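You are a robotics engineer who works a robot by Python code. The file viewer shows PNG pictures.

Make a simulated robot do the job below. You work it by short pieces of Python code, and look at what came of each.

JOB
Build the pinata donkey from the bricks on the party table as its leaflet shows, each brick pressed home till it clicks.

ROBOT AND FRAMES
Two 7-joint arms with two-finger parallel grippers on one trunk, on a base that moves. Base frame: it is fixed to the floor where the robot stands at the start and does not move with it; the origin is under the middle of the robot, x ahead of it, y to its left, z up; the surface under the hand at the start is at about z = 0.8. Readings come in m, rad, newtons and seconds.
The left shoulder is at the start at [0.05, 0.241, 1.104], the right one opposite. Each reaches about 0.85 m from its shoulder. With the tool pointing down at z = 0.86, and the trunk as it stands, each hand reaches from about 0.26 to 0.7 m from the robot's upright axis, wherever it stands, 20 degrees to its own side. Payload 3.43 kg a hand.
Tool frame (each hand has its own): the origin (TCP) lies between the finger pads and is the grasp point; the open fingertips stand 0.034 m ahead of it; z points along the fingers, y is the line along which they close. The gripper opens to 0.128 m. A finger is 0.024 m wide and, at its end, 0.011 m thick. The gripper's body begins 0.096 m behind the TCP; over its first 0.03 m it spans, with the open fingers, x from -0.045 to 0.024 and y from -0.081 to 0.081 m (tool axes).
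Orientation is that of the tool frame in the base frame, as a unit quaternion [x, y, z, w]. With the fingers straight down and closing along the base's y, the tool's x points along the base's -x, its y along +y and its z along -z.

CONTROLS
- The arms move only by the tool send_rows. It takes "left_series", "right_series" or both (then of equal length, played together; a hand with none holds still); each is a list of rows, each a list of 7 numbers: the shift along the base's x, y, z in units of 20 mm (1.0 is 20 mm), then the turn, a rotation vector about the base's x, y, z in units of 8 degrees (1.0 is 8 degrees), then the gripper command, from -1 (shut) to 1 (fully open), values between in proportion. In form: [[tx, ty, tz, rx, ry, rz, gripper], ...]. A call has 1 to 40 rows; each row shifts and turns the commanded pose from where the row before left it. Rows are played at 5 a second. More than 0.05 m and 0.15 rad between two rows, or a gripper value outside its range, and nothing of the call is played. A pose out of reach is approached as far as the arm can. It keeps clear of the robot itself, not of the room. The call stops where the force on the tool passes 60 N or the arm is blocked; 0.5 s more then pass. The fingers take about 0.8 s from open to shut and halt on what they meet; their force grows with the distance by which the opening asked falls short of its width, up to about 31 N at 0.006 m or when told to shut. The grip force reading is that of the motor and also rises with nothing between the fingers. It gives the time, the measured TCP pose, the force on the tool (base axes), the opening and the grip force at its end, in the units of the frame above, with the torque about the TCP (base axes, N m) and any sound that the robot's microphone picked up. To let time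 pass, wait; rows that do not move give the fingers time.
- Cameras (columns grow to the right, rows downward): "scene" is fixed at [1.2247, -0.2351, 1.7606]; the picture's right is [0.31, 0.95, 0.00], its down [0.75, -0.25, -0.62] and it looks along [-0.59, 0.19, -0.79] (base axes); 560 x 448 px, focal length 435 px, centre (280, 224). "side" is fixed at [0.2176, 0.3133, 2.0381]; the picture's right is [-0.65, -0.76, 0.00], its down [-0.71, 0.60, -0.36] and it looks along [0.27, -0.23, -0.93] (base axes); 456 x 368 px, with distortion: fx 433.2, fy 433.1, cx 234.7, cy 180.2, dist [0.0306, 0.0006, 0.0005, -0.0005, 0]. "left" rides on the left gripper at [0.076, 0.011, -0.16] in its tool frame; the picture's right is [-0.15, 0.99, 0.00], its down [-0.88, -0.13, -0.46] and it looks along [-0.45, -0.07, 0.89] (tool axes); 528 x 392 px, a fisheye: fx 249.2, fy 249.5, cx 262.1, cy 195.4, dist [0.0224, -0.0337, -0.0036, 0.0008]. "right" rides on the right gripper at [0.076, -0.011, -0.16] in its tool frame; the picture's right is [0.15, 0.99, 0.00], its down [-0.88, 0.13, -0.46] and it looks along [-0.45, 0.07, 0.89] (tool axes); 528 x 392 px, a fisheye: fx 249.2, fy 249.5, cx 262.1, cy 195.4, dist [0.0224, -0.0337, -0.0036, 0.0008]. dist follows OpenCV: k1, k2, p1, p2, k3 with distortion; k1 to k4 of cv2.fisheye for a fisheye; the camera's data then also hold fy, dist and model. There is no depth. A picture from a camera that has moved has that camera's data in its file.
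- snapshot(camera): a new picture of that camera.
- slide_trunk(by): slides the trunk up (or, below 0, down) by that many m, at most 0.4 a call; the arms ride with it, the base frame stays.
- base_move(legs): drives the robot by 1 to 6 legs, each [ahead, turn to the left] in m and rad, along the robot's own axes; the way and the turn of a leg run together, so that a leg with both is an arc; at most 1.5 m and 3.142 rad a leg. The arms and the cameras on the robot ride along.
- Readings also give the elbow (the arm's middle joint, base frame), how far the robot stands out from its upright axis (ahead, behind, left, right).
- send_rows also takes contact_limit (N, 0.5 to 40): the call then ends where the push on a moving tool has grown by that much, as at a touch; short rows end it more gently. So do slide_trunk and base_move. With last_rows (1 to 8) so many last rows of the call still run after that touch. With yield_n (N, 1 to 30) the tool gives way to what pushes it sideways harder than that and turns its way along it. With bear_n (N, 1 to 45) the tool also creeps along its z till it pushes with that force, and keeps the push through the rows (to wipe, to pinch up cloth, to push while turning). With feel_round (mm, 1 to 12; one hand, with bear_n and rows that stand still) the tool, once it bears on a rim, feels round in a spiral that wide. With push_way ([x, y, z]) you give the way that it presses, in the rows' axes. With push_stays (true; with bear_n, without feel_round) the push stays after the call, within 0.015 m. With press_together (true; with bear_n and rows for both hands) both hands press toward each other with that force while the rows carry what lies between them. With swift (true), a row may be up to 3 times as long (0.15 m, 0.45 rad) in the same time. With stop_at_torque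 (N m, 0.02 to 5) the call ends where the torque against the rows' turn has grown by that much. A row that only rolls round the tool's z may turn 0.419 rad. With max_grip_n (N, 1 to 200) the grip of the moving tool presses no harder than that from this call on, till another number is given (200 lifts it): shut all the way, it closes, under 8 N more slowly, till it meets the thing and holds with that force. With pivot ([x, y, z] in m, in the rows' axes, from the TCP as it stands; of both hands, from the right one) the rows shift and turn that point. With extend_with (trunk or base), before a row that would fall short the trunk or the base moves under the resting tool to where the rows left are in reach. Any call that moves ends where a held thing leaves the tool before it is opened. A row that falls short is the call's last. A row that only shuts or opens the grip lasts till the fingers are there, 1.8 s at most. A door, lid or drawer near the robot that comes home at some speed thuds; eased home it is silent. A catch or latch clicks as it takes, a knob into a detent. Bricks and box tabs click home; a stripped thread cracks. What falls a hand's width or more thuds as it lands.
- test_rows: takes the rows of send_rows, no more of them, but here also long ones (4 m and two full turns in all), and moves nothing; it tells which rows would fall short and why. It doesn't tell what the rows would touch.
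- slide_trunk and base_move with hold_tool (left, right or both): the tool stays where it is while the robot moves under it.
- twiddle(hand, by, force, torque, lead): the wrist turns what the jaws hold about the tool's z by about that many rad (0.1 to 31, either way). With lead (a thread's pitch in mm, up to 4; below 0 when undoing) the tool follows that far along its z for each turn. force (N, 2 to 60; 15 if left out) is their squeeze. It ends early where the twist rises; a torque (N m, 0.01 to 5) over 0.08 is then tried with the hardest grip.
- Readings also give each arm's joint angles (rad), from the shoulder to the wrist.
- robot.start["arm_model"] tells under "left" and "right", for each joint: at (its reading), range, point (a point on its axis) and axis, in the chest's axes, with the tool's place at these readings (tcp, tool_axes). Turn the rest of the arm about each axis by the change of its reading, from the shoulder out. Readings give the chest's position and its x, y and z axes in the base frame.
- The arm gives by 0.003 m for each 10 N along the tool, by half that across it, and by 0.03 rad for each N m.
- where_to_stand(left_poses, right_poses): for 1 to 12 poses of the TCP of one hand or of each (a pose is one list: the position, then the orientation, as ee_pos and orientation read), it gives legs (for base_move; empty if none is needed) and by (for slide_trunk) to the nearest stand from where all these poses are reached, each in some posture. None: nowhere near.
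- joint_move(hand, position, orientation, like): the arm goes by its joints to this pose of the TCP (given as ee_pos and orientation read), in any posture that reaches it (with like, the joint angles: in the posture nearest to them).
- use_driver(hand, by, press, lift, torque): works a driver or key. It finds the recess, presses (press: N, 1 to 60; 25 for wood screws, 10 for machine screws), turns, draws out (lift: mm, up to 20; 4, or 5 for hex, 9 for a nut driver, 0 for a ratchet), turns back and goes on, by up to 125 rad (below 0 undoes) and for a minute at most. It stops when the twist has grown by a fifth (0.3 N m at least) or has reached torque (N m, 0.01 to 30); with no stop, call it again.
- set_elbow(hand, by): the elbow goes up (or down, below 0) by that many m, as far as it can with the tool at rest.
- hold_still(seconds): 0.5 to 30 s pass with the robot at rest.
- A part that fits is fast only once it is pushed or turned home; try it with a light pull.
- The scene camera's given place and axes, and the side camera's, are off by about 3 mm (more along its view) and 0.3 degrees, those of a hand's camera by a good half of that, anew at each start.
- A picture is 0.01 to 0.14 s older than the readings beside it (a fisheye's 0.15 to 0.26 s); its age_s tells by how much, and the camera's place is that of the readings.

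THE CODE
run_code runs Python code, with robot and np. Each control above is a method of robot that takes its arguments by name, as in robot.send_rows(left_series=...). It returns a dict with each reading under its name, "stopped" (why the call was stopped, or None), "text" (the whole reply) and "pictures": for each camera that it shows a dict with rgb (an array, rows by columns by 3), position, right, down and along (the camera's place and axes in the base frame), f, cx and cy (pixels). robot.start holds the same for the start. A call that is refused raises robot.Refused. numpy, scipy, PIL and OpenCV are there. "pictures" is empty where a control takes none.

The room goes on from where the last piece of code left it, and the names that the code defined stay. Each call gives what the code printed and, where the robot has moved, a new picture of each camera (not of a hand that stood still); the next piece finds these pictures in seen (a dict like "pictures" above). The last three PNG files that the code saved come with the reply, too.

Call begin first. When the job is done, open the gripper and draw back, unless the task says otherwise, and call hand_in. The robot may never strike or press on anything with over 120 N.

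Request:
begin()

```text
The code runs in /workdir/runs/start0.
clock: 0.0
left_ee_pos: [0.4027, 0.3257, 1.1299]
left_orientation: [0.001, 1.0, 0.0, 0.0]
left_force: [-0.8, 0.2, 0.1]
left_wrist_torque: [0.04, 0.01, 0.0]
left_width: 0.1278
left_finger_force: 0.0
left_joint angles: [-0.29, 2.377, 0.607, 1.627, 2.351, -1.676, 0.469]
left_elbow: [0.135, 0.4461, 1.3195]
right_ee_pos: [0.3704, -0.0296, 1.1033]
right_orientation: [0.0, 1.0, 0.0, 0.001]
right_force: [-0.4, -0.2, 1.1]
right_wrist_torque: [0.02, -0.02, -0.02]
right_width: 0.128
right_finger_force: 0.0
right_joint angles: [1.883, 0.237, -1.169, 1.611, -1.213, 2.011, -1.625]
right_elbow: [0.3376, -0.294, 1.2041]
trunk travel left (down, up): [-0.275, 0.126]
robot x, y, heading: [0.001, 0.0031, -0.001]
stands out: [0.449, 0.28, 0.521, 0.361]
chest position: [-0.0002, -0.0007, 1.1039]
chest axes: [[1.0, 0.0, 0.0], [0.0, 1.0, 0.0], [0.0, 0.0, 1.0]]
at 0 s; pictures: scene, right, left, side
```

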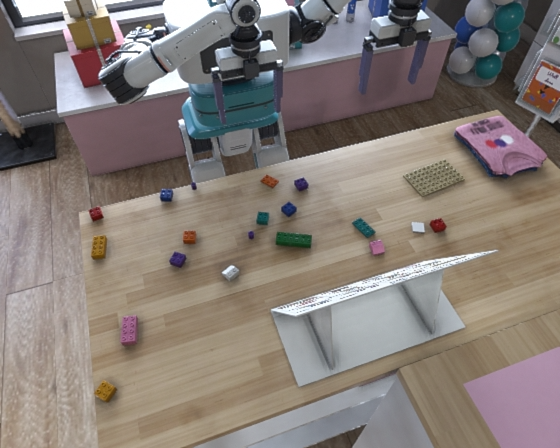

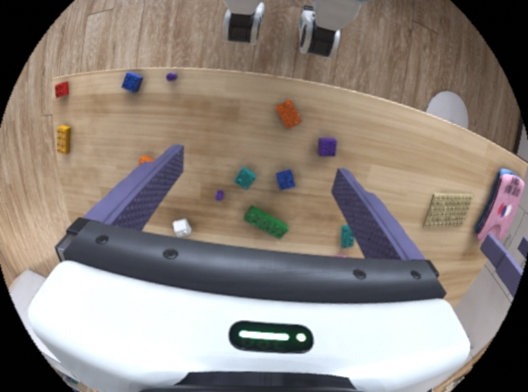

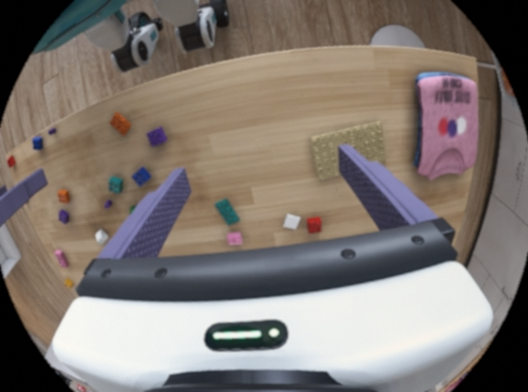

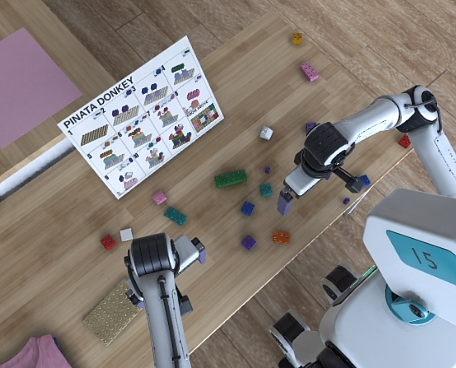

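```python
from PIL import Image
import cv2, json
print(robot.start.keys())
P=robot.start['pictures']
for k,v in P.items():
    print(k,{a:(b if a!='rgb' else b.shape) for a,b in v.items()})
print(robot.start['arm_model'])
def up(img,name,box=None,s=3):
    if box: img=img[box[1]:box[3],box[0]:box[2]]
    im=cv2.resize(img,None,fx=s,fy=s,interpolation=cv2.INTER_CUBIC)
    Image.fromarray(im).save(name)
up(P['scene']['rgb'],'a.png',(60,120,560,448),3)
up(P['side']['rgb'],'b.png',(40,20,240,210),6)
```

```text
dict_keys(['stopped', 'text', 'clock', 'left_ee_pos', 'left_orientation', 'left_force', 'left_wrist_torque', 'left_width', 'left_finger_force', 'left_joint angles', 'left_elbow', 'right_ee_pos', 'right_orientation', 'right_force', 'right_wrist_torque', 'right_width', 'right_finger_force', 'right_joint angles', 'right_elbow', 'trunk travel left (down, up)', 'robot x, y, heading', 'stands out', 'chest position', 'chest axes', 'pictures', 'arm_model'])
scene {'position': array([ 1.2247, -0.2351,  1.7606]), 'right': array([0.3113, 0.9503, 0.    ]), 'down': array([ 0.7486, -0.2452, -0.616 ]), 'along': array([-0.5854,  0.1917, -0.7878]), 'f': 434.7, 'cx': 280.0, 'cy': 224.0, 'age_s': 0.037, 'rgb': (448, 560, 3)}
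right {'position': array([ 0.296 , -0.0408,  1.2627]), 'right': array([-0.1468,  0.9892, -0.0018]), 'down': array([0.8811, 0.1315, 0.4544]), 'along': array([ 0.4497,  0.0652, -0.8908]), 'f': 249.2, 'cx': 262.1, 'cy': 195.4, 'fy': 249.5, 'dist': array([ 0.0224, -0.0337, -0.0036,  0.0008]), 'model': 'fisheye', 'age_s': 0.172, 'rgb': (392, 528, 3)}
left {'position': array([0.3255, 0.3367, 1.2894]), 'right': array([1.464e-01, 9.892e-01, 2.000e-04]), 'down': array([ 0.8805, -0.1304,  0.4557]), 'along': array([ 0.4508, -0.0665, -0.8901]), 'f': 249.2, 'cx': 262.1, 'cy': 195.4, 'fy': 249.5, 'dist': array([ 0.0224, -0.0337, -0.0036,  0.0008]), 'model': 'fisheye', 'age_s': 0.23, 'rgb': (392, 528, 3)}
side {'position': array([0.2176, 0.3133, 2.0381]), 'right': array([-0.6465, -0.7629,  0.    ]), 'down': array([-0.7126,  0.6039, -0.357 ]), 'along': array([ 0.2723, -0.2308, -0.9341]), 'f': 433.2, 'cx': 234.7, 'cy': 180.2, 'fy': 433.1, 'dist': array([ 0.0306,  0.0006,  0.0005, -0.0005,  0.    ]), 'model': 'radial', 'age_s': 0.02, 'rgb': (368, 456, 3)}
{'left': {'at': [-0.28938, 2.37731, 0.60737, 1.627, 2.35026, -1.67621, 0.46984], 'range': [[-1.15192, 2.96706], [-0.40143, 2.56563], [-2.56563, 2.56563], [0.03491, 2.51327], [-2.86234, 2.86234], [-2.00713, 2.00713], [-3.00197, 3.00197]], 'point': [[0.05, 0.1768, 0.0], [0.05, 0.2412, 0.0], [0.0692, 0.3055, 0.0643], [0.1318, 0.4474, 0.2174], [0.2221, 0.4176, 0.2415], [0.403, 0.3257, 0.2629], [0.403, 0.3257, 0.2079]], 'axis': [[0.0, -1.0, 0.0], [0.9584, 0.0, -0.2853], [-0.206, -0.692, -0.6919], [0.3849, 0.5928, -0.7074], [-0.8867, 0.4502, -0.1052], [-0.4528, -0.8916, 0.0001], [0.0, 0.0001, 1.0]], 'slides': [False, False, False, False, False, False, False], 'tcp': [0.403, 0.3257, 0.0269], 'tool_axes': [[-1.0, 0.0, 0.0], [0.0, 1.0, -0.0001],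 [0.0, -0.0001, -1.0]]}, 'right': {'at': [1.88373, 0.23824, -1.17007, 1.61146, -1.21283, 2.00992, -1.6242], 'range': [[-1.15192, 2.96706], [-0.40143, 2.56563], [-2.56563, 2.56563], [0.03491, 2.51327], [-2.86234, 2.86234], [-2.00713, 2.00713], [-3.00197, 3.00197]], 'point': [[0.05, -0.1767, 0.0], [0.05, -0.2411, 0.0], [0.136, -0.2631, 0.0278], [0.3384, -0.2964, 0.1015], [0.3616, -0.2136, 0.1487], [0.3716, -0.0293, 0.2355], [0.3716, -0.0293, 0.1805]], 'axis': [[0.0, -1.0, 0.0], [0.3078, 0.0, -0.9514], [0.9246, -0.2359, 0.2991], [-0.371, -0.379, 0.8477], [0.0489, 0.9037, 0.4255], [-0.9985, 0.0539, 0.0004], [-0.0004, 0.0003, -1.0]], 'slides': [False, False, False, False, False, False, False], 'tcp': [0.3715, -0.0292, -0.0005], 'tool_axes': [[-1.0, 0.0004, 0.0004], [0.0004, 1.0, 0.0003], [-0.0004, 0.0003, -1.0]]}}
at 0 s; pictures: a.png, b.png
```

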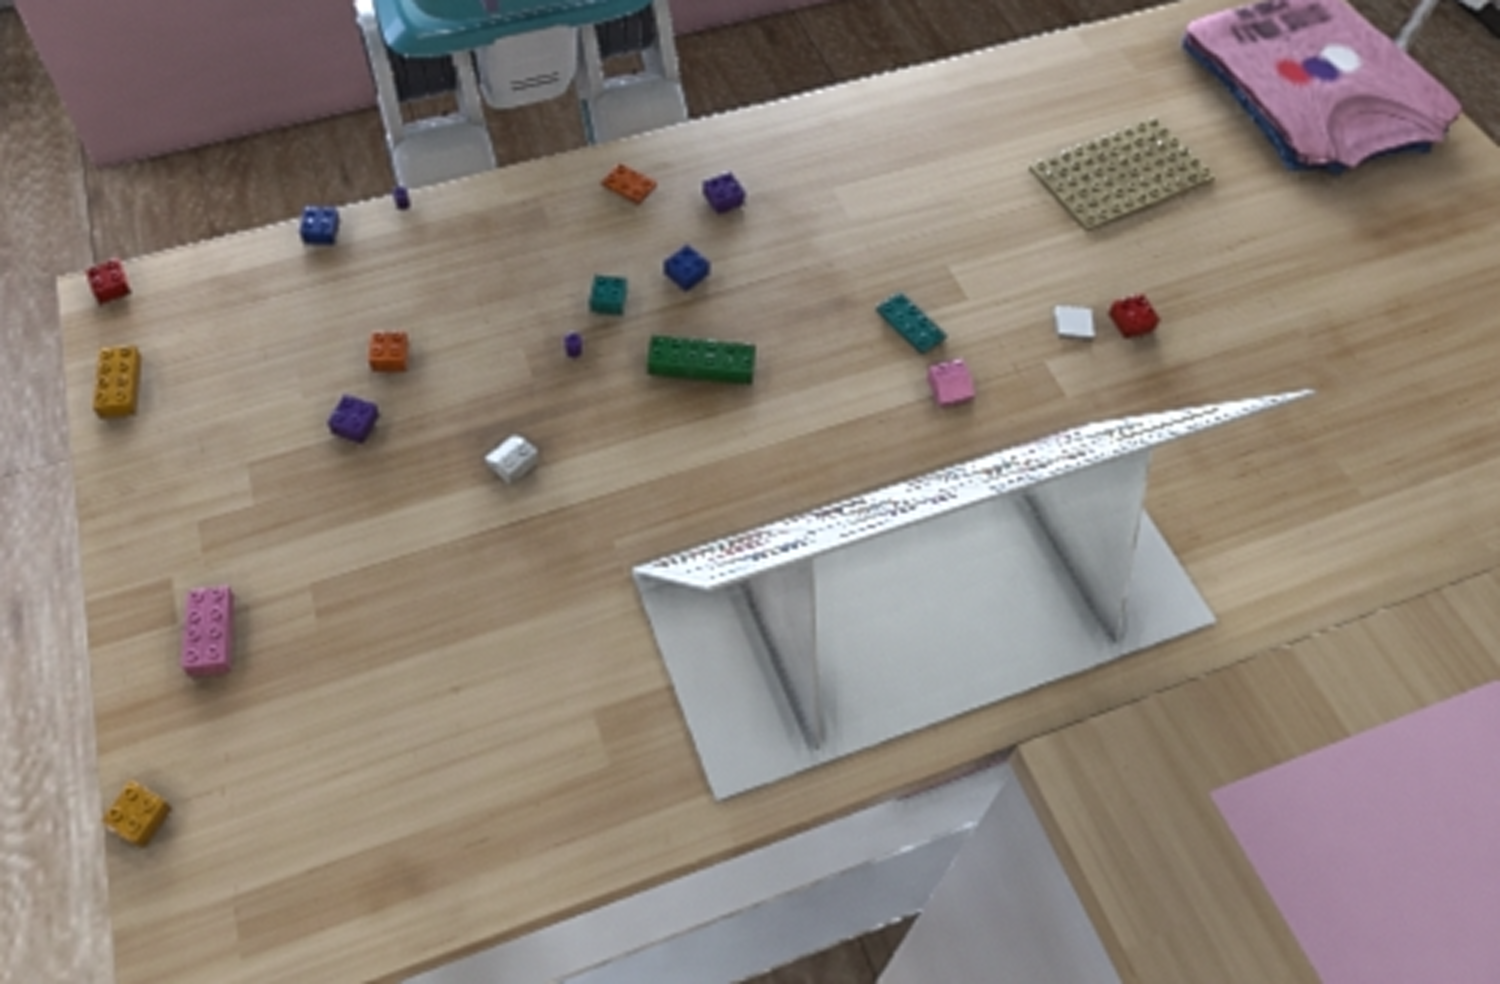

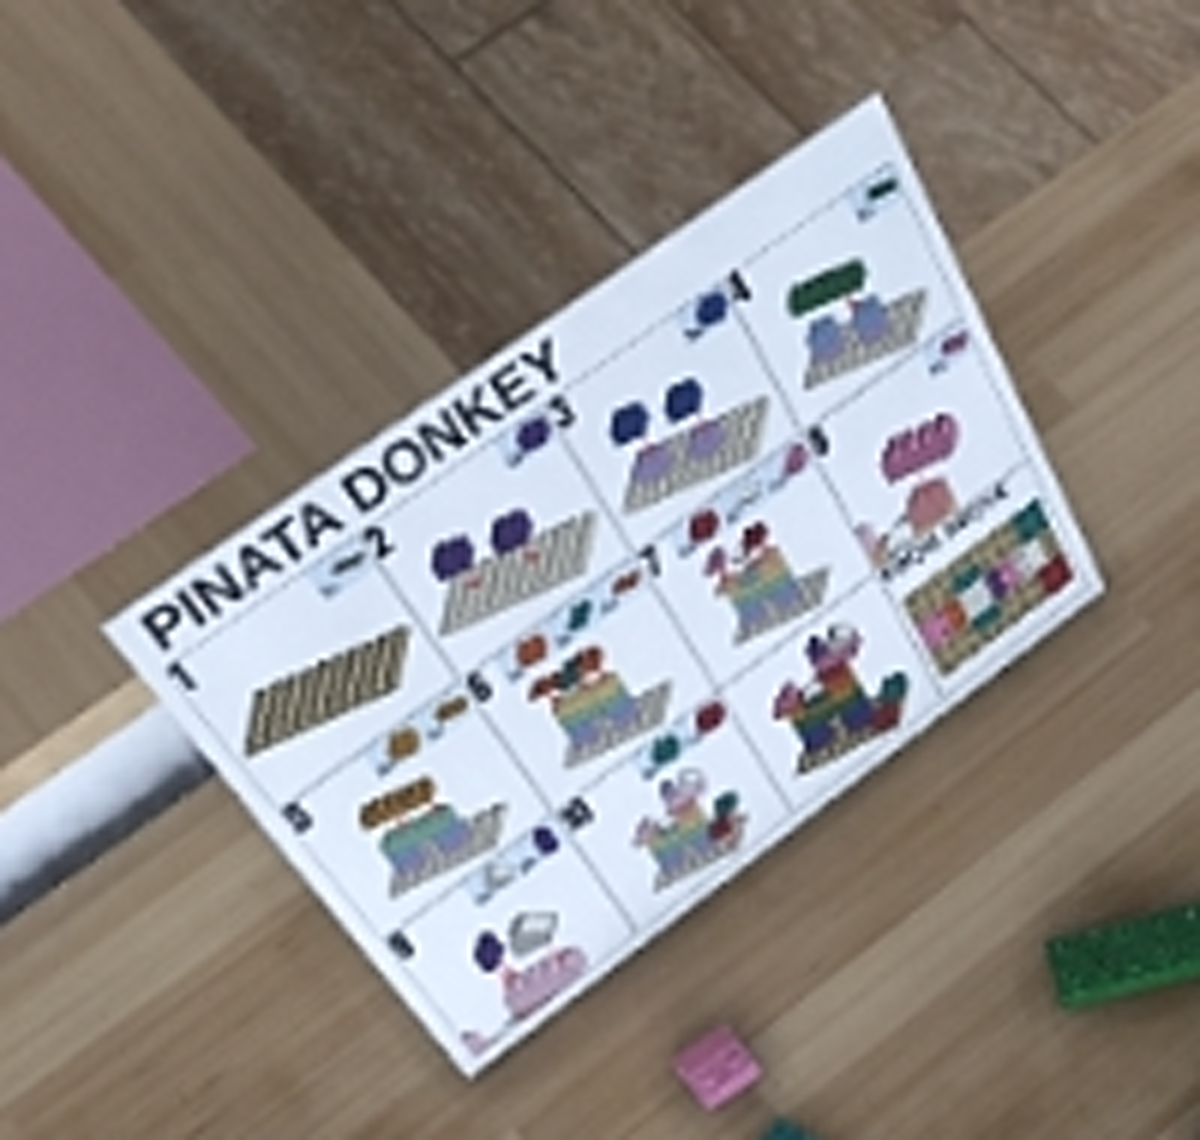

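```python
import time
from scipy.spatial.transform import Rotation as R
def camR(c): 
    M=np.stack([c['right'],c['down'],c['along']],1).astype(float)
    U,_,Vt=np.linalg.svd(M); return U@Vt
def Kof(c): return np.array([[c['f'],0,c['cx']],[0,c.get('fy',c['f']),c['cy']],[0,0,1.]])
def rays(c,uv):
    uv=np.array(uv,float).reshape(-1,2)
    if c.get('model')=='fisheye':
        x=(uv[:,0]-c['cx'])/c['f']; y=(uv[:,1]-c['cy'])/c['fy']; td=np.hypot(x,y); k=c['dist']; t=td.copy()
        for _ in range(12):
            t2=t*t
            t=t-(t*(1+k[0]*t2+k[1]*t2**2+k[2]*t2**3+k[3]*t2**4)-td)/(1+3*k[0]*t2+5*k[1]*t2**2+7*k[2]*t2**3+9*k[3]*t2**4)
        s=np.sin(t)/np.maximum(td,1e-9); d=np.stack([x*s,y*s,np.cos(t)],1)
    elif c.get('model')=='radial':
        p=cv2.undistortPoints(uv.reshape(-1,1,2),Kof(c),np.array(c['dist'])).reshape(-1,2); d=np.c_[p,np.ones(len(p))]
    else:
        d=np.c_[(uv[:,0]-c['cx'])/c['f'],(uv[:,1]-c['cy'])/c['f'],np.ones(len(uv))]
    d=d@camR(c).T
    return d/np.linalg.norm(d,axis=1,keepdims=True)
def proj(c,X):
    X=np.array(X,float); sh=X.shape[:-1]; p=(X.reshape(-1,3)-c['position'])@camR(c)
    if c.get('model')=='fisheye':
        r=np.hypot(p[:,0],p[:,1]); t=np.arctan2(r,p[:,2]); k=c['dist']; t2=t*t
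        td=t*(1+k[0]*t2+k[1]*t2**2+k[2]*t2**3+k[3]*t2**4); s=td/np.maximum(r,1e-12)
        uv=np.stack([c['cx']+c['f']*p[:,0]*s,c['cy']+c['fy']*p[:,1]*s],1)
        uv[t>1.45]=-1e4
    else:
        x=p[:,0]/p[:,2]; y=p[:,1]/p[:,2]
        if c.get('model')=='radial':
            k1,k2,p1,p2,k3=c['dist']; r2=x*x+y*y; f=1+k1*r2+k2*r2**2+k3*r2**3
            x,y=x*f+2*p1*x*y+p2*(r2+2*x*x), y*f+p1*(r2+2*y*y)+2*p2*x*y
        uv=np.stack([c['cx']+c['f']*x,c['cy']+c.get('fy',c['f'])*y],1)
    return uv.reshape(sh+(2,))
def onz(c,uv,z):
    d=rays(c,uv); t=(z-c['position'][2])/d[:,2]; return c['position']+d*t[:,None]
def tri(obs):
    A=np.zeros((3,3)); b=np.zeros(3)
    for c,uv in obs:
        d=rays(c,uv)[0]; M=np.eye(3)-np.outer(d,d); A+=M; b+=M@c['position']
    X=np.linalg.solve(A,b)
    return X,[np.round(proj(c,X)-np.array(uv),1) for c,uv in obs]
np.set_printoptions(precision=4,suppress=True,linewidth=160)
S=P['scene'];D=P['side']
sc=lambda u,v:(60+(u+.5)/3-.5,120+(v+.5)/3-.5)
sd=lambda u,v:(40+(u+.5)/6-.5,20+(v+.5)/6-.5)
print('top L',tri([(S,sc(1315,392)),(D,sd(103,625))]))
print('top R',tri([(S,sc(710,588)),(D,sd(878,95))]))
print('bot R',tri([(S,sc(634,570)),(D,sd(1107,587))]))
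print('pink',tri([(S,sc(951,381)),(D,sd(718,1067))]))
print('bot L',onz(D,sd(471,1079),0.8))
for n,uv in dict(red1=(108,280),yel24=(117,380),blue1=(320,225),r1=(401,197),orpl=(629,183),pur1=(724,190),blue2=(687,266),teal=(608,293),r2=(573,345),green=(701,358),or22=(389,350),pur2=(353,417),white=(511,457),pink24=(207,630),yel22=(137,812),tealpl=(911,322),pinksl=(951,381),tile=(1074,322),red2=(1134,314),base=(1122,173)).items():
    print(n,onz(S,sc(*uv),0.81)[0])
print(onz(S,[sc(1030,171),sc(1156,119),sc(1214,179),sc(1089,230)],0.805))
print('table',onz(S,[sc(58,277),sc(1180,2),sc(113,980),sc(1010,750)],0.8))
```

```text
top L (array([0.9031, 0.3147, 1.0684]), [array([ 0.9, -0. ]), array([0.7, 0.1])])
top R (array([ 0.9109, -0.1009,  1.0666]), [array([0.8, 0.1]), array([ 0.5, -0.1])])
bot R (array([ 0.7613, -0.1047,  0.811 ]), [array([0.6, 0.1]), array([ 0.4, -0.1])])
pink (array([0.6759, 0.2162, 0.8162]), [array([0.7, 0.1]), array([ 0.6, -0.1])])
bot L [[0.7577 0.3142 0.8   ]]
red1 [ 0.3182 -0.4875  0.81  ]
yel24 [ 0.4396 -0.4872  0.81  ]
blue1 [ 0.3109 -0.2863  0.81  ]
r1 [ 0.2986 -0.2039  0.81  ]
orpl [0.3509 0.0173 0.81  ]
pur1 [0.3897 0.1046 0.81  ]
blue2 [0.472  0.0375 0.81  ]
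teal [ 0.4803 -0.0435  0.81  ]
r2 [ 0.5285 -0.0911  0.81  ]
green [0.5784 0.0145 0.81  ]
or22 [ 0.4821 -0.251   0.81  ]
pur2 [ 0.5441 -0.2945  0.81  ]
white [ 0.6265 -0.1736  0.81  ]
pink24 [ 0.7058 -0.4366  0.81  ]
yel22 [ 0.8309 -0.4988  0.81  ]
tealpl [0.5999 0.2116 0.81  ]
pinksl [0.6715 0.2174 0.81  ]
tile [0.6466 0.3542 0.81  ]
red2 [0.6556 0.4116 0.81  ]
base [0.4927 0.4947 0.81  ]
[[0.4572 0.4111 0.805 ]
 [0.4304 0.5733 0.805 ]
 [0.5252 0.5826 0.805 ]
 [0.547  0.4277 0.805 ]]
table [[ 0.29   -0.5354  0.8   ]
 [ 0.2653  0.7068  0.8   ]
 [ 0.9344 -0.5252  0.8   ]
 [ 0.982   0.1165  0.8   ]]
at 0 s; pictures: none, as the robot has not moved
```

```python
ST=dict(robot.start)
GR={'left':1.0,'right':1.0}
def upd(r):
    for k,v in r.items():
        if k not in('pictures',): ST[k]=v
    return r
def pose(h): return np.array(ST[h+'_ee_pos'],float), R.from_quat(ST[h+'_orientation'])
RD=R.from_quat([0,1,0,0])
def Rdown(yaw=0,pitch=0,roll=0):
    # yaw about base z; pitch>0 swings fingers toward +x (before yaw)
    return R.from_euler('z',yaw,degrees=True)*R.from_euler('y',-pitch,degrees=True)*R.from_euler('x',roll,degrees=True)*RD
def mkrows(p0,R0,p1,R1,g,step=0.03,astep=0.12,nmin=1):
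    d=np.array(p1)-p0; rv=(R1*R0.inv()).as_rotvec()
    n=int(max(nmin,np.ceil(np.linalg.norm(d)/step),np.ceil(np.linalg.norm(rv)/astep)))
    return [list(d/n/0.02)+list(rv/n/np.radians(8))+[g] for _ in range(n)]
def w2g(w): return float(np.clip(w/0.128*2-1,-1,1))
def brief(r,h):
    p,q=pose(h)
    e=(q*RD.inv()).as_euler('xyz',degrees=True)
    print(h,'t',r.get('clock'),'p',p,'rpy',np.round(e,2),'F',r.get(h+'_force'),'T',r.get(h+'_wrist_torque'),'w',r.get(h+'_width'),'gf',r.get(h+'_finger_force'),'stop:',r.get('stopped'),{k:v for k,v in r.items() if 'sound' in k or 'hear' in k})
def send(h,rows,quiet=False,**kw):
    r=None
    for i in range(0,len(rows),40):
        r=upd(robot.send_rows(**{h+'_series':[[float(x) for x in row] for row in rows[i:i+40]]},**kw))
        if r['stopped']: break
    GR[h]=rows[-1][6]
    if not quiet or r['stopped']: brief(r,h)
    return r
def goto(h,p=None,Rr=None,g=None,step=0.03,astep=0.12,quiet=False,**kw):
    p0,R0=pose(h)
    if p is None:p=p0
    if Rr is None:Rr=R0
    if g is None:g=GR[h]
    return send(h,mkrows(p0,R0,p,Rr,g,step,astep),quiet=quiet,**kw)
def test(h,p,Rr):
    p0,R0=pose(h)
    r=robot.test_rows(**{h+'_series':[[float(x) for x in row] for row in mkrows(p0,R0,p,Rr,GR[h],0.04,0.14)]})
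    print(r['text']); return r
CAMT={'left':np.array([0.076,0.011,-0.16]),'right':np.array([0.076,-0.011,-0.16])}
LN=np.array([-0.866,0,0.5]); LU=np.array([0.5,0,0.866]); LC=np.array([0.835,0.107,0.94])
Rl=Rdown(0,50)
pl=LC+LN*0.30-Rl.apply(CAMT['left']); print(pl)
r=test('left',pl,Rl); print(r.keys())
```

```text
[0.7466 0.096  1.0454]
left hand would fall short: row 8, 9, 10, 11 (row 8: joint 1, 2 at its end (1 is at the shoulder); short by 0.036 m and 0.07 rad; another posture of the arm reaches the last pose; with extend_with the robot looks for a place from which the rows are in reach)
dict_keys(['stopped', 'text', 'left hand would fall short', 'pictures'])
at 0 s; pictures: scene, side
```

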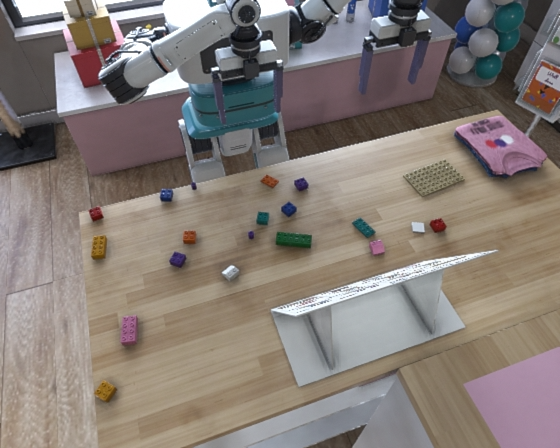

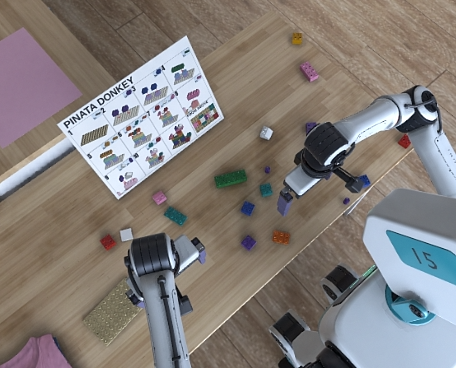

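```python
from scipy.optimize import least_squares
AM=robot.start['arm_model']
def fk(h,q,chest=None,full=False):
    m=AM[h]; Rm=np.eye(3); t=np.zeros(3); pts=[]
    for i in range(7):
        a=np.array(m['axis'][i]); a=a/np.linalg.norm(a); p=np.array(m['point'][i])
        pts.append(Rm@p+t)
        Ri=R.from_rotvec(a*(q[i]-m['at'][i])).as_matrix()
        t=t+Rm@(p-Ri@p); Rm=Rm@Ri
    c=np.array(ST['chest position']) if chest is None else np.array(chest); C=np.array(ST['chest axes']).T
    P_=c+C@(Rm@np.array(m['tcp'])+t); Rr=R.from_matrix(C@Rm@np.array(m['tool_axes']).T)
    if full: return P_,Rr,[c+C@x for x in pts]
    return P_,Rr
def ik(h,p,Rr,n=20,chest=None,seed=0):
    rg=np.array(AM[h]['range']); rs=np.random.RandomState(seed); out=[]; mid=rg.mean(1); hw=(rg[:,1]-rg[:,0])/2
    for i in range(n):
        q0=mid+hw*rs.uniform(-.8,.8,7)
        def f(q):
            a,b=fk(h,q,chest); return np.r_[(a-p)*100,(b*Rr.inv()).as_rotvec()*30,0.1*((q-mid)/hw)**3]
        s=least_squares(f,q0,bounds=(rg[:,0],rg[:,1]),max_nfev=60)
        if np.linalg.norm(s.fun[:6])<0.1 and not any(np.abs(s.x-o[1]).max()<0.2 for o in out):
            out.append((np.abs((s.x-mid)/hw).max(),s.x,fk(h,s.x,chest,True)[2][3]))
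    out.sort(key=lambda o:o[0]); return out
pr=LC+LN*0.30-Rl.apply(CAMT['right'])
r=test('right',pr,Rl)
for h in('left','right'):
    for nm,p,Rr in [('read',pl,Rl),('down',np.array([0.48,0.25 if h=='left' else -0.15,0.9]),RD)]:
        print(h,nm)
        for o in ik(h,p,Rr,10): print('  ',round(o[0],2),o[1].round(2),o[2].round(2))
```

```text
right hand would fall short: row 10, 11 (row 10: the arm would meet the robot's body; short by 0.038 m and 0.087 rad; no clear posture reaches the last pose from here; it does with the base 0.1 m ahead and 0.0 to the left; it does with the tool turned by [0.244, -0.367, 0.279] rad about the base axes; with extend_with the robot looks for a place from which the rows are in reach)
left read
   0.68 [ 1.44  0.16 -0.94  1.08  0.55 -1.36  0.7 ] [0.36 0.27 1.07]
   0.71 [ 1.31  0.04 -0.63  1.08  0.28 -1.43  0.53] [0.35 0.24 1.04]
   0.71 [ 1.84  0.25 -1.75  1.08 -1.99  1.04 -2.15] [0.34 0.3  1.18]
left down
   0.77 [ 1.78  0.85 -1.75  1.71 -1.44  1.53 -2.3 ] [0.27 0.46 1.15]
   0.91 [-0.97  2.43  0.82  1.71 -1.14  1.22 -2.39] [0.26 0.43 1.23]
right read
right down
   0.74 [ 1.8   0.59 -1.77  1.66 -1.39  1.48 -2.1 ] [ 0.31 -0.4   1.16]
   0.75 [ 1.76  0.6  -1.72  1.66  1.72 -1.51  1.05] [ 0.31 -0.4   1.15]
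at 0 s; pictures: scene, side
```

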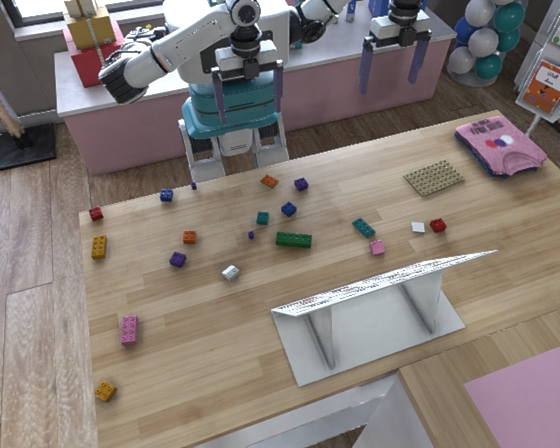

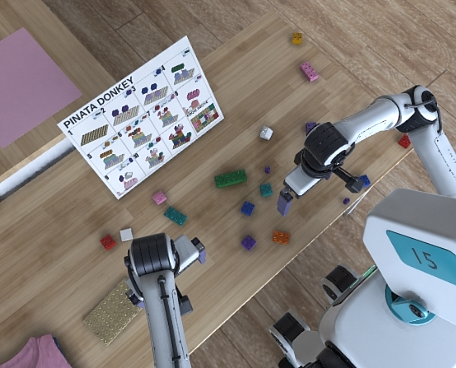

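```python
r=goto('right',[0.42,-0.25,1.10],RD)
print(r['text'])
try:
    r=upd(robot.joint_move(hand='left',position=[0.48,0.30,1.10],orientation=list(Rdown(0,20).as_quat()),like=[1.8,0.6,-1.3,1.6,1.2,-1.6,0.9]))
    print(r['text'])
except robot.Refused as e: print('refused',e)
```

```text
right t 2.1 p [ 0.4209 -0.25    1.0994] rpy [0.34 0.23 0.  ] F [0.3, -0.2, 0.4] T [0.0, -0.02, 0.03] w 0.128 gf 0.1 stop: None {}
clock: 2.1
left_ee_pos: [0.4027, 0.3259, 1.1298]
left_orientation: [0.001, 1.0, 0.0, 0.0]
left_force: [0.0, 0.3, -0.4]
left_wrist_torque: [0.01, 0.0, -0.01]
left_width: 0.1278
left_finger_force: 0.1
left_joint angles: [-0.29, 2.377, 0.607, 1.628, 2.349, -1.676, 0.471]
left_elbow: [0.1316, 0.4474, 1.3209]
right_ee_pos: [0.4209, -0.25, 1.0994]
right_orientation: [0.0, 1.0, 0.003, -0.002]
right_force: [0.3, -0.2, 0.4]
right_wrist_torque: [0.0, -0.02, 0.03]
right_width: 0.128
right_finger_force: 0.1
right_joint angles: [2.217, 0.838, -1.695, 1.672, -1.093, 1.876, -2.257]
right_elbow: [0.2274, -0.4584, 1.2386]
right joints allow a turn about the tool's z of: [5.585, -0.698]
trunk travel left (down, up): [-0.275, 0.126]
robot x, y, heading: [0.001, 0.0031, -0.001]
stands out: [0.47, 0.28, 0.522, 0.524]
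chest position: [-0.0002, -0.0005, 1.1044]
chest axes: [[1.0, 0.0, 0.0], [0.0, 1.0, -0.0002], [0.0, 0.0002, 1.0]]
clock: 6.5
left_ee_pos: [0.4811, 0.3003, 1.0996]
left_orientation: [-0.002, 0.985, -0.001, 0.173]
left_force: [-0.2, 0.1, -0.8]
left_wrist_torque: [0.02, -0.02, -0.01]
left_width: 0.1278
left_finger_force: 0.1
left_joint angles: [1.789, 0.962, -1.117, 1.768, 1.566, -1.927, 0.792]
left_elbow: [0.2357, 0.4842, 1.1546]
right_ee_pos: [0.4214, -0.2495, 1.0997]
right_orientation: [0.0, 1.0, 0.0, -0.001]
right_force: [-0.2, -0.4, 0.2]
right_wrist_torque: [0.01, -0.02, -0.03]
right_width: 0.128
right_finger_force: 0.0
right_joint angles: [2.227, 0.831, -1.702, 1.665, -1.087, 1.878, -2.26]
right_elbow: [0.2269, -0.4562, 1.2364]
trunk travel left (down, up): [-0.275, 0.126]
robot x, y, heading: [0.001, 0.0031, -0.001]
stands out: [0.503, 0.28, 0.556, 0.522]
chest position: [-0.0001, 0.0, 1.1011]
chest axes: [[1.0, 0.0, 0.0001], [0.0, 1.0, 0.0], [-0.0001, 0.0, 1.0]]
at 6 s; pictures: scene, right, left, side
```

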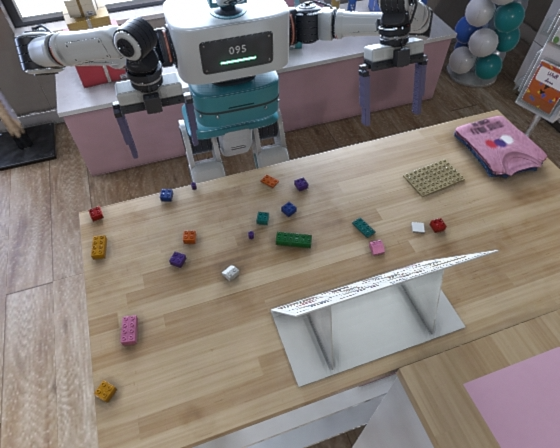

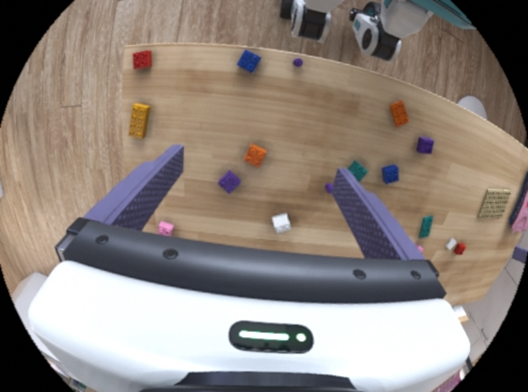

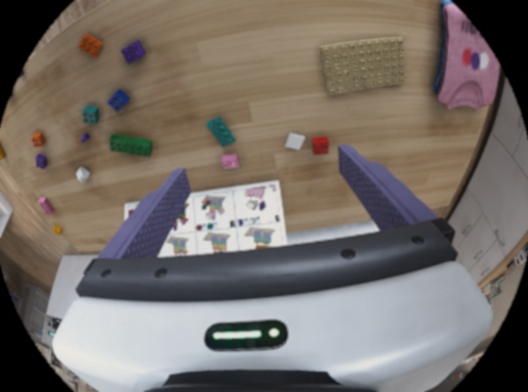

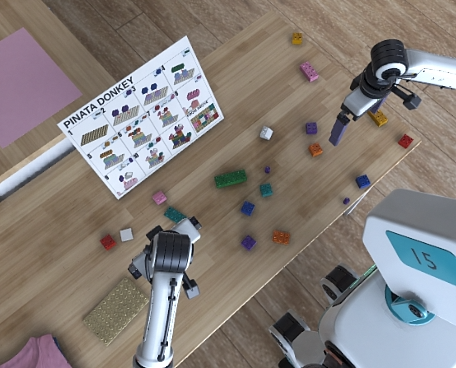

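```python
PICS=[]
def snap(h):
    r=robot.snapshot(camera=h); c=r['pictures'][h]
    if h in('left','right'):
        c['tcp']=pose(h)
    PICS.append((h,c)); return c
def warp(c,O,ex,ey,w,h,res,interp=cv2.INTER_CUBIC):
    # O: centre; ex: image right; ey: image down; w,h in m; res m/px
    nx,ny=int(round(w/res)),int(round(h/res))
    u=(np.arange(nx)-(nx-1)/2)*res; v=(np.arange(ny)-(ny-1)/2)*res
    X=np.array(O)[None,None]+u[None,:,None]*np.array(ex)+v[:,None,None]*np.array(ey)
    uv=proj(c,X).astype(np.float32)
    return cv2.remap(c['rgb'],uv[...,0],uv[...,1],interp)
def save(im,n): Image.fromarray(np.clip(im,0,255).astype(np.uint8)).save(n)
r=goto('left',pl,Rl)
robot.hold_still(seconds=0.5)
cl=snap('left')
save(warp(cl,LC,[0,-1,0],-LU,0.46,0.33,0.0003),'a.png')
```

```text
left t 9.3 p [0.7446 0.0968 1.0481] rpy [  0.   -50.05   0.  ] F [0.1, 0.6, 0.2] T [-0.04, 0.03, 0.01] w 0.1278 gf 0.0 stop: None {}
at 10 s; pictures: scene, left, side, a.png
```

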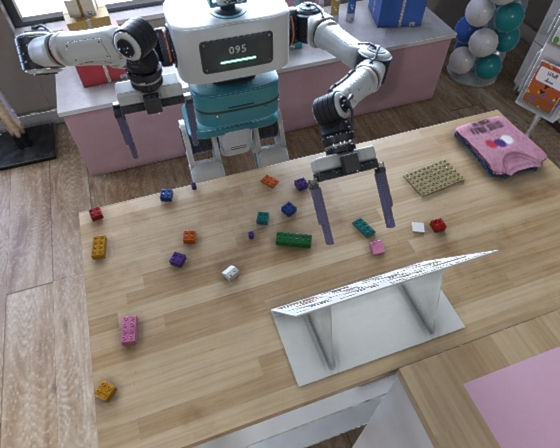

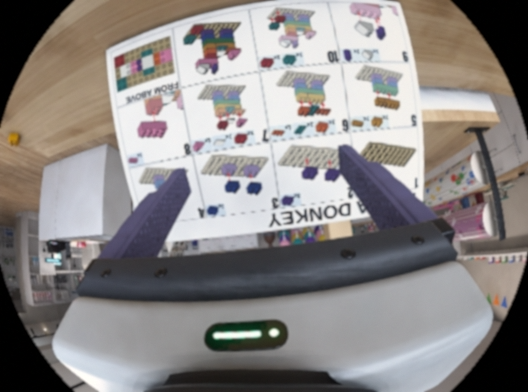

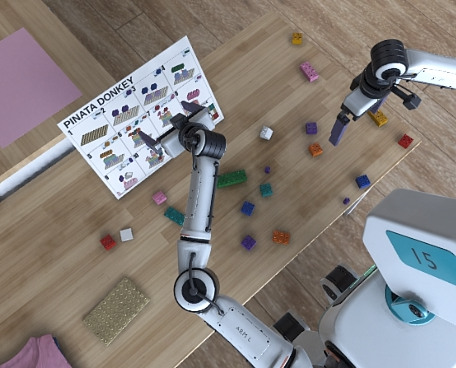

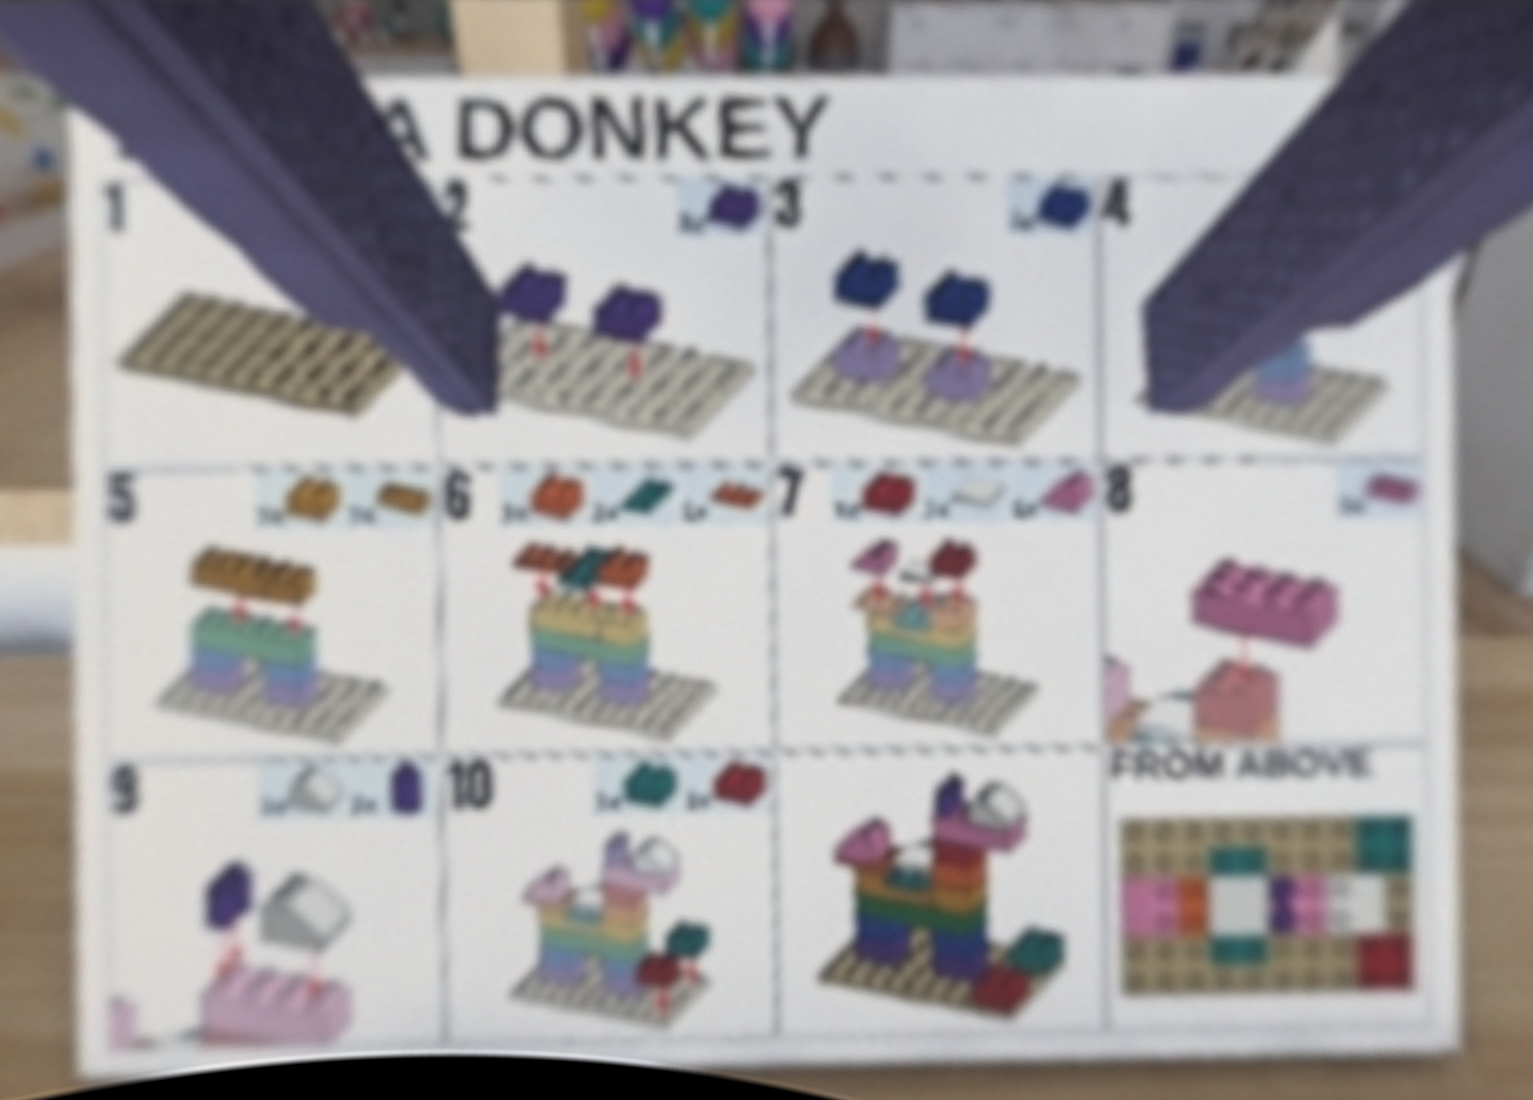

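```python
PY=[0.256,0.155,0.056,-0.041]; PV=[0.069,-0.018,-0.105]
def pcen(i,j): return np.array([LC[0],PY[j],LC[2]])+LU*PV[i]
Rl2=Rdown(0,58)
for (i,j) in [(1,1),(2,2),(0,2),(2,0)]:
    print(i,j); test('left',pcen(i,j)+LN*0.225-Rl2.apply(CAMT['left']),Rl2)
```

```text
1 1
every row is in reach
2 2
every row is in reach
0 2
left hand would fall short: row 3, 4 (row 3: the arm is stretched; short by 0.006 m and 0.0 rad; no clear posture reaches the last pose from here; it does with the base 0.1 m ahead and 0.0 to the left; with extend_with the robot looks for a place from which the rows are in reach)
2 0
every row is in reach
at 10 s; pictures: scene, side
```

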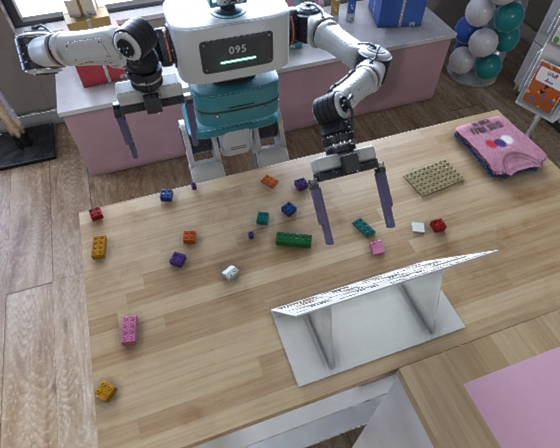

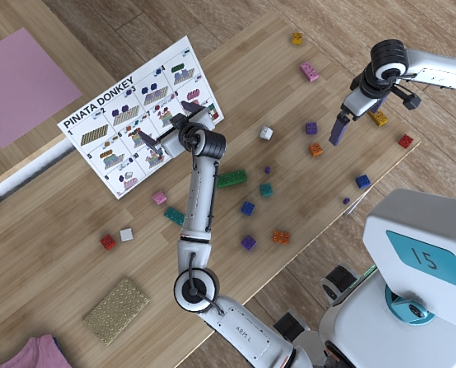

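```python
LV={}
def readp(i,j,h='left',dist=0.225,du=0.0,dy=0.0):
    p=pcen(i,j)+LN*dist+LU*du+np.array([0,dy,0])-Rl2.apply(CAMT[h])
    goto(h,p,Rl2); robot.hold_still(seconds=0.5)
    cs=[snap(h) for _ in range(4)]
    c=dict(cs[0]); c['rgb']=np.mean([x['rgb'].astype(np.float32) for x in cs],0); LV[(h,i,j)]=c; return c
def sharp(im,s,a=1.2):
    im=im.astype(np.float32); return im+a*(im-cv2.GaussianBlur(im,(0,0),s))
def showp(c,i,j,w=0.21,h=0.10,dy=0,res=0.00014):
    return sharp(warp(c,pcen(i,j)+np.array([0,dy,0]),[0,-1,0],-LU,w,h,res),7)
c=readp(1,1,du=-0.01,dy=-0.05); save(showp(c,1,1,dy=-0.05),'a.png')
c=readp(2,2,dy=-0.04); save(showp(c,2,2,dy=-0.05),'b.png')
c=readp(2,0,dy=-0.05); save(showp(c,2,0,dy=-0.05),'c.png')
```

```text
left t 10.8 p [0.8018 0.0928 1.0057] rpy [  0.29 -57.8   -0.29] F [0.1, 0.2, -0.1] T [-0.02, 0.01, -0.05] w 0.1278 gf 0.0 stop: None {}
left t 12.5 p [0.7631 0.0045 0.9408] rpy [  0.08 -58.25   0.08] F [-0.8, 0.5, -0.1] T [0.0, 0.0, -0.01] w 0.1278 gf 0.1 stop: None {}
left t 14.8 p [0.7684 0.1959 0.9411] rpy [ -0.11 -58.15   0.19] F [0.2, -0.1, -0.5] T [0.0, -0.02, 0.02] w 0.1278 gf 0.1 stop: None {}
at 15 s; pictures: scene, left, side, a.png, b.png, c.png
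```

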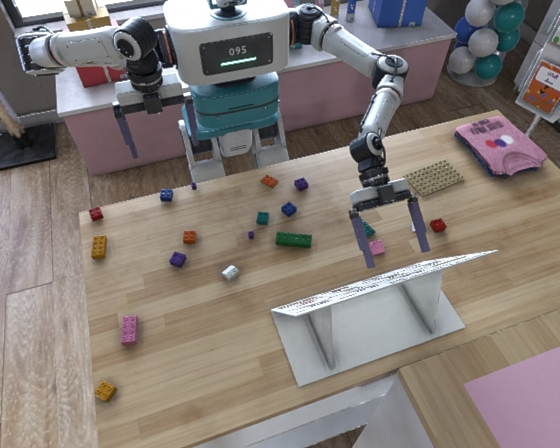

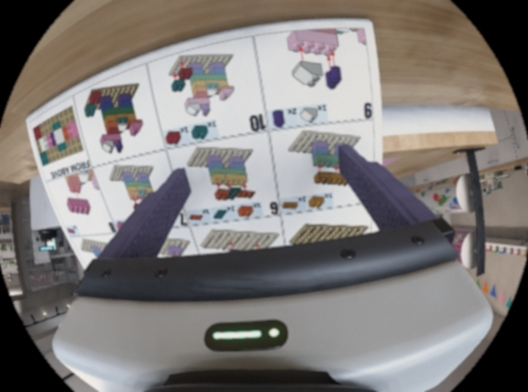

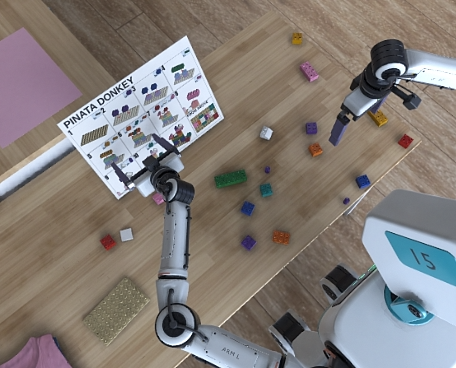

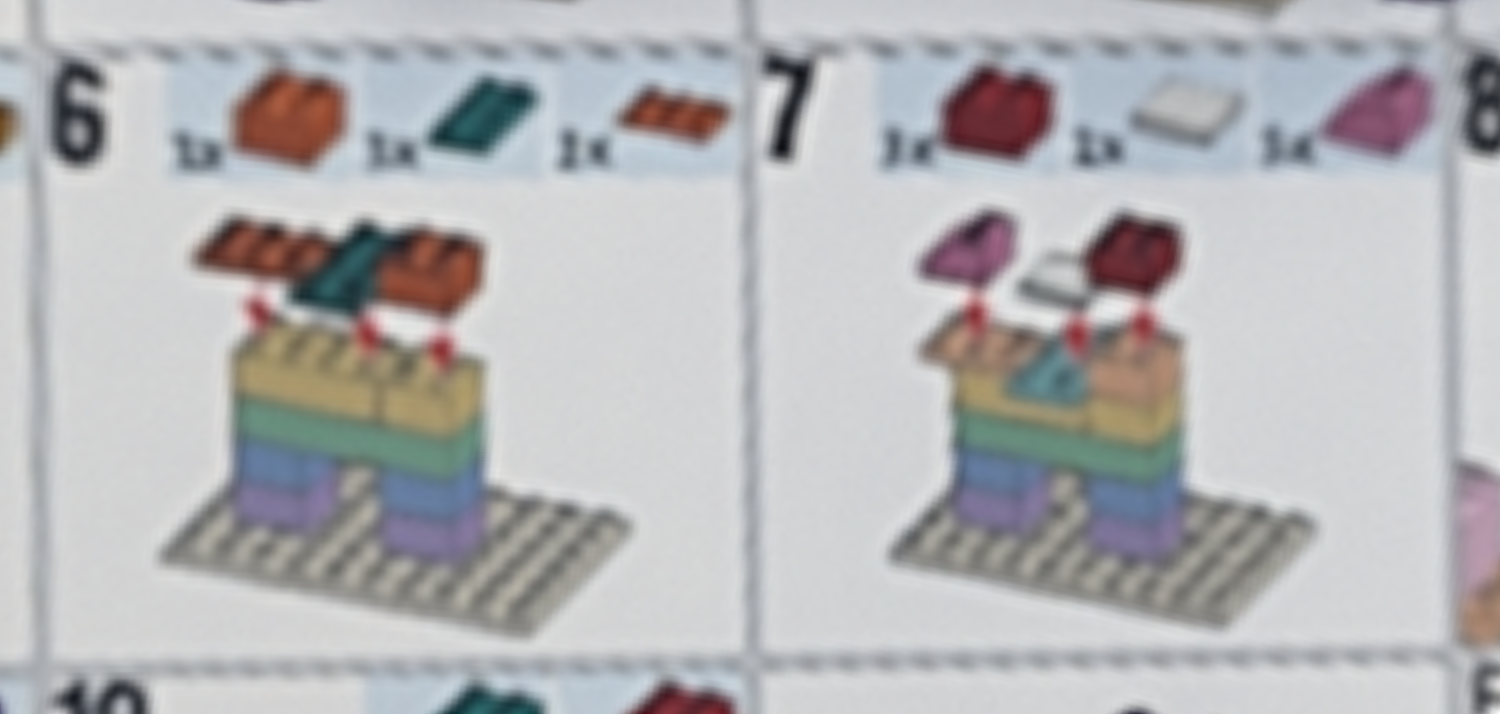

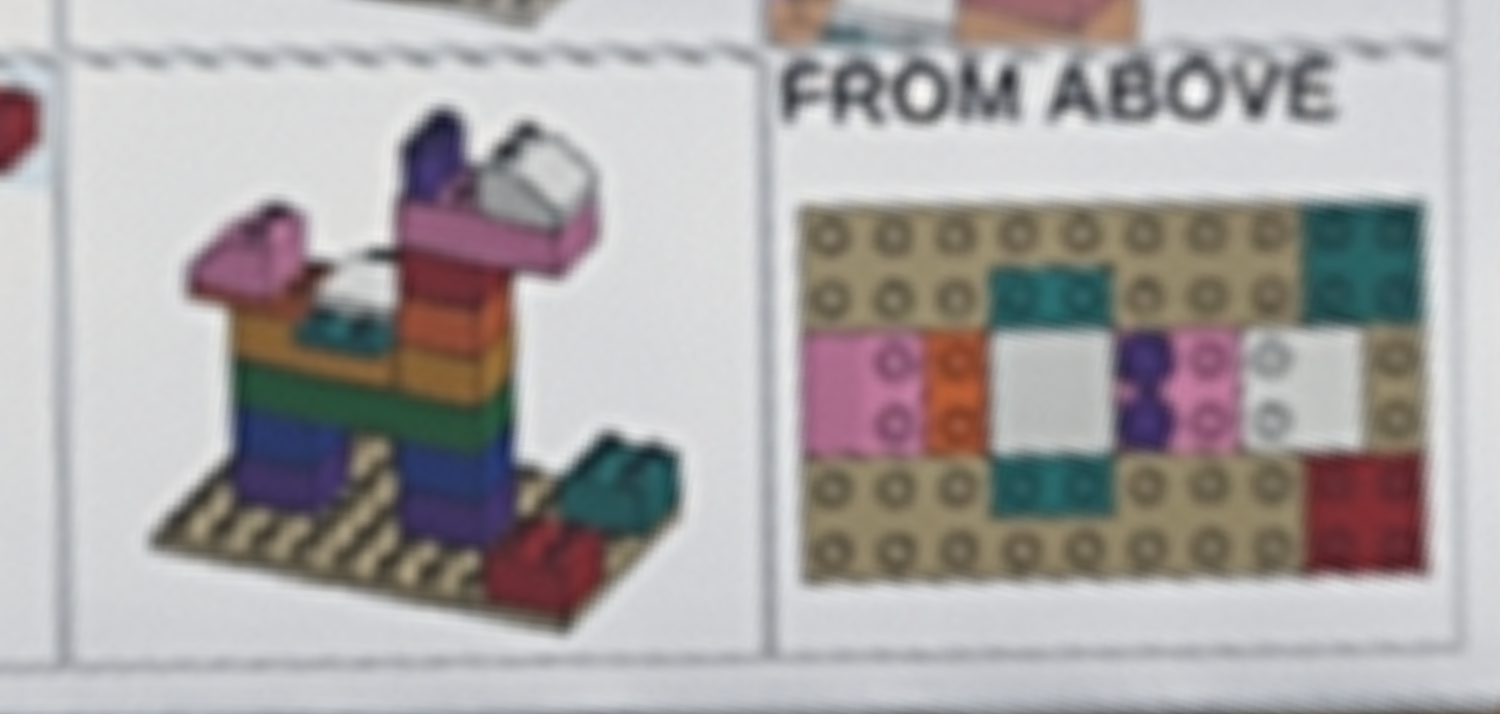

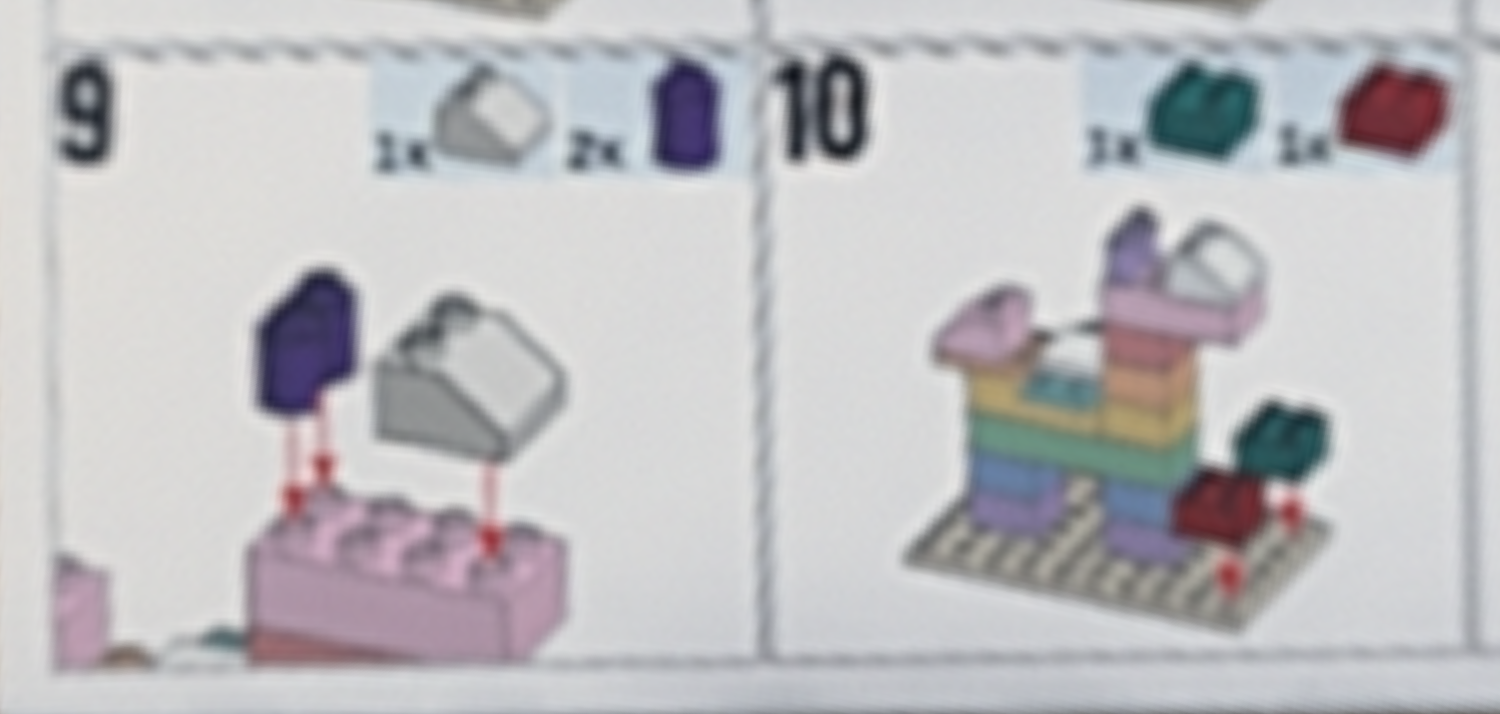

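```python
c=readp(1,0,du=-0.0,dy=-0.02); a=showp(c,1,0,w=0.105)
c=readp(0,1,du=-0.02,dy=-0.05,dist=0.24); b=showp(c,0,1,dy=-0.05)
save(b,'b.png')
c=readp(1,3,du=0.035,dy=0.05,dist=0.27); 
save(np.hstack([a,showp(c,1,3,w=0.105)]),'a.png'); save(showp(c,0,3,dy=0.05),'c.png')
```

```text
left t 16.3 p [0.8035 0.2228 1.0164] rpy [  0.23 -57.64  -0.65] F [-0.5, -0.5, -0.5] T [0.03, -0.03, 0.0] w 0.1278 gf 0.1 stop: None {}
left t 18.2 p [0.8308 0.097  1.0835] rpy [  0.19 -58.    -0.1 ] F [-0.2, -0.1, 1.0] T [0.0, -0.03, -0.05] w 0.1278 gf 0.1 stop: None {}
left t 19.9 p [ 0.7833 -0.0034  1.0685] rpy [  0.17 -58.31   0.17] F [0.0, 1.0, -0.5] T [-0.01, -0.03, -0.01] w 0.1278 gf 0.0 stop: None {}
at 20 s; pictures: scene, left, side, b.png, a.png, c.png
```

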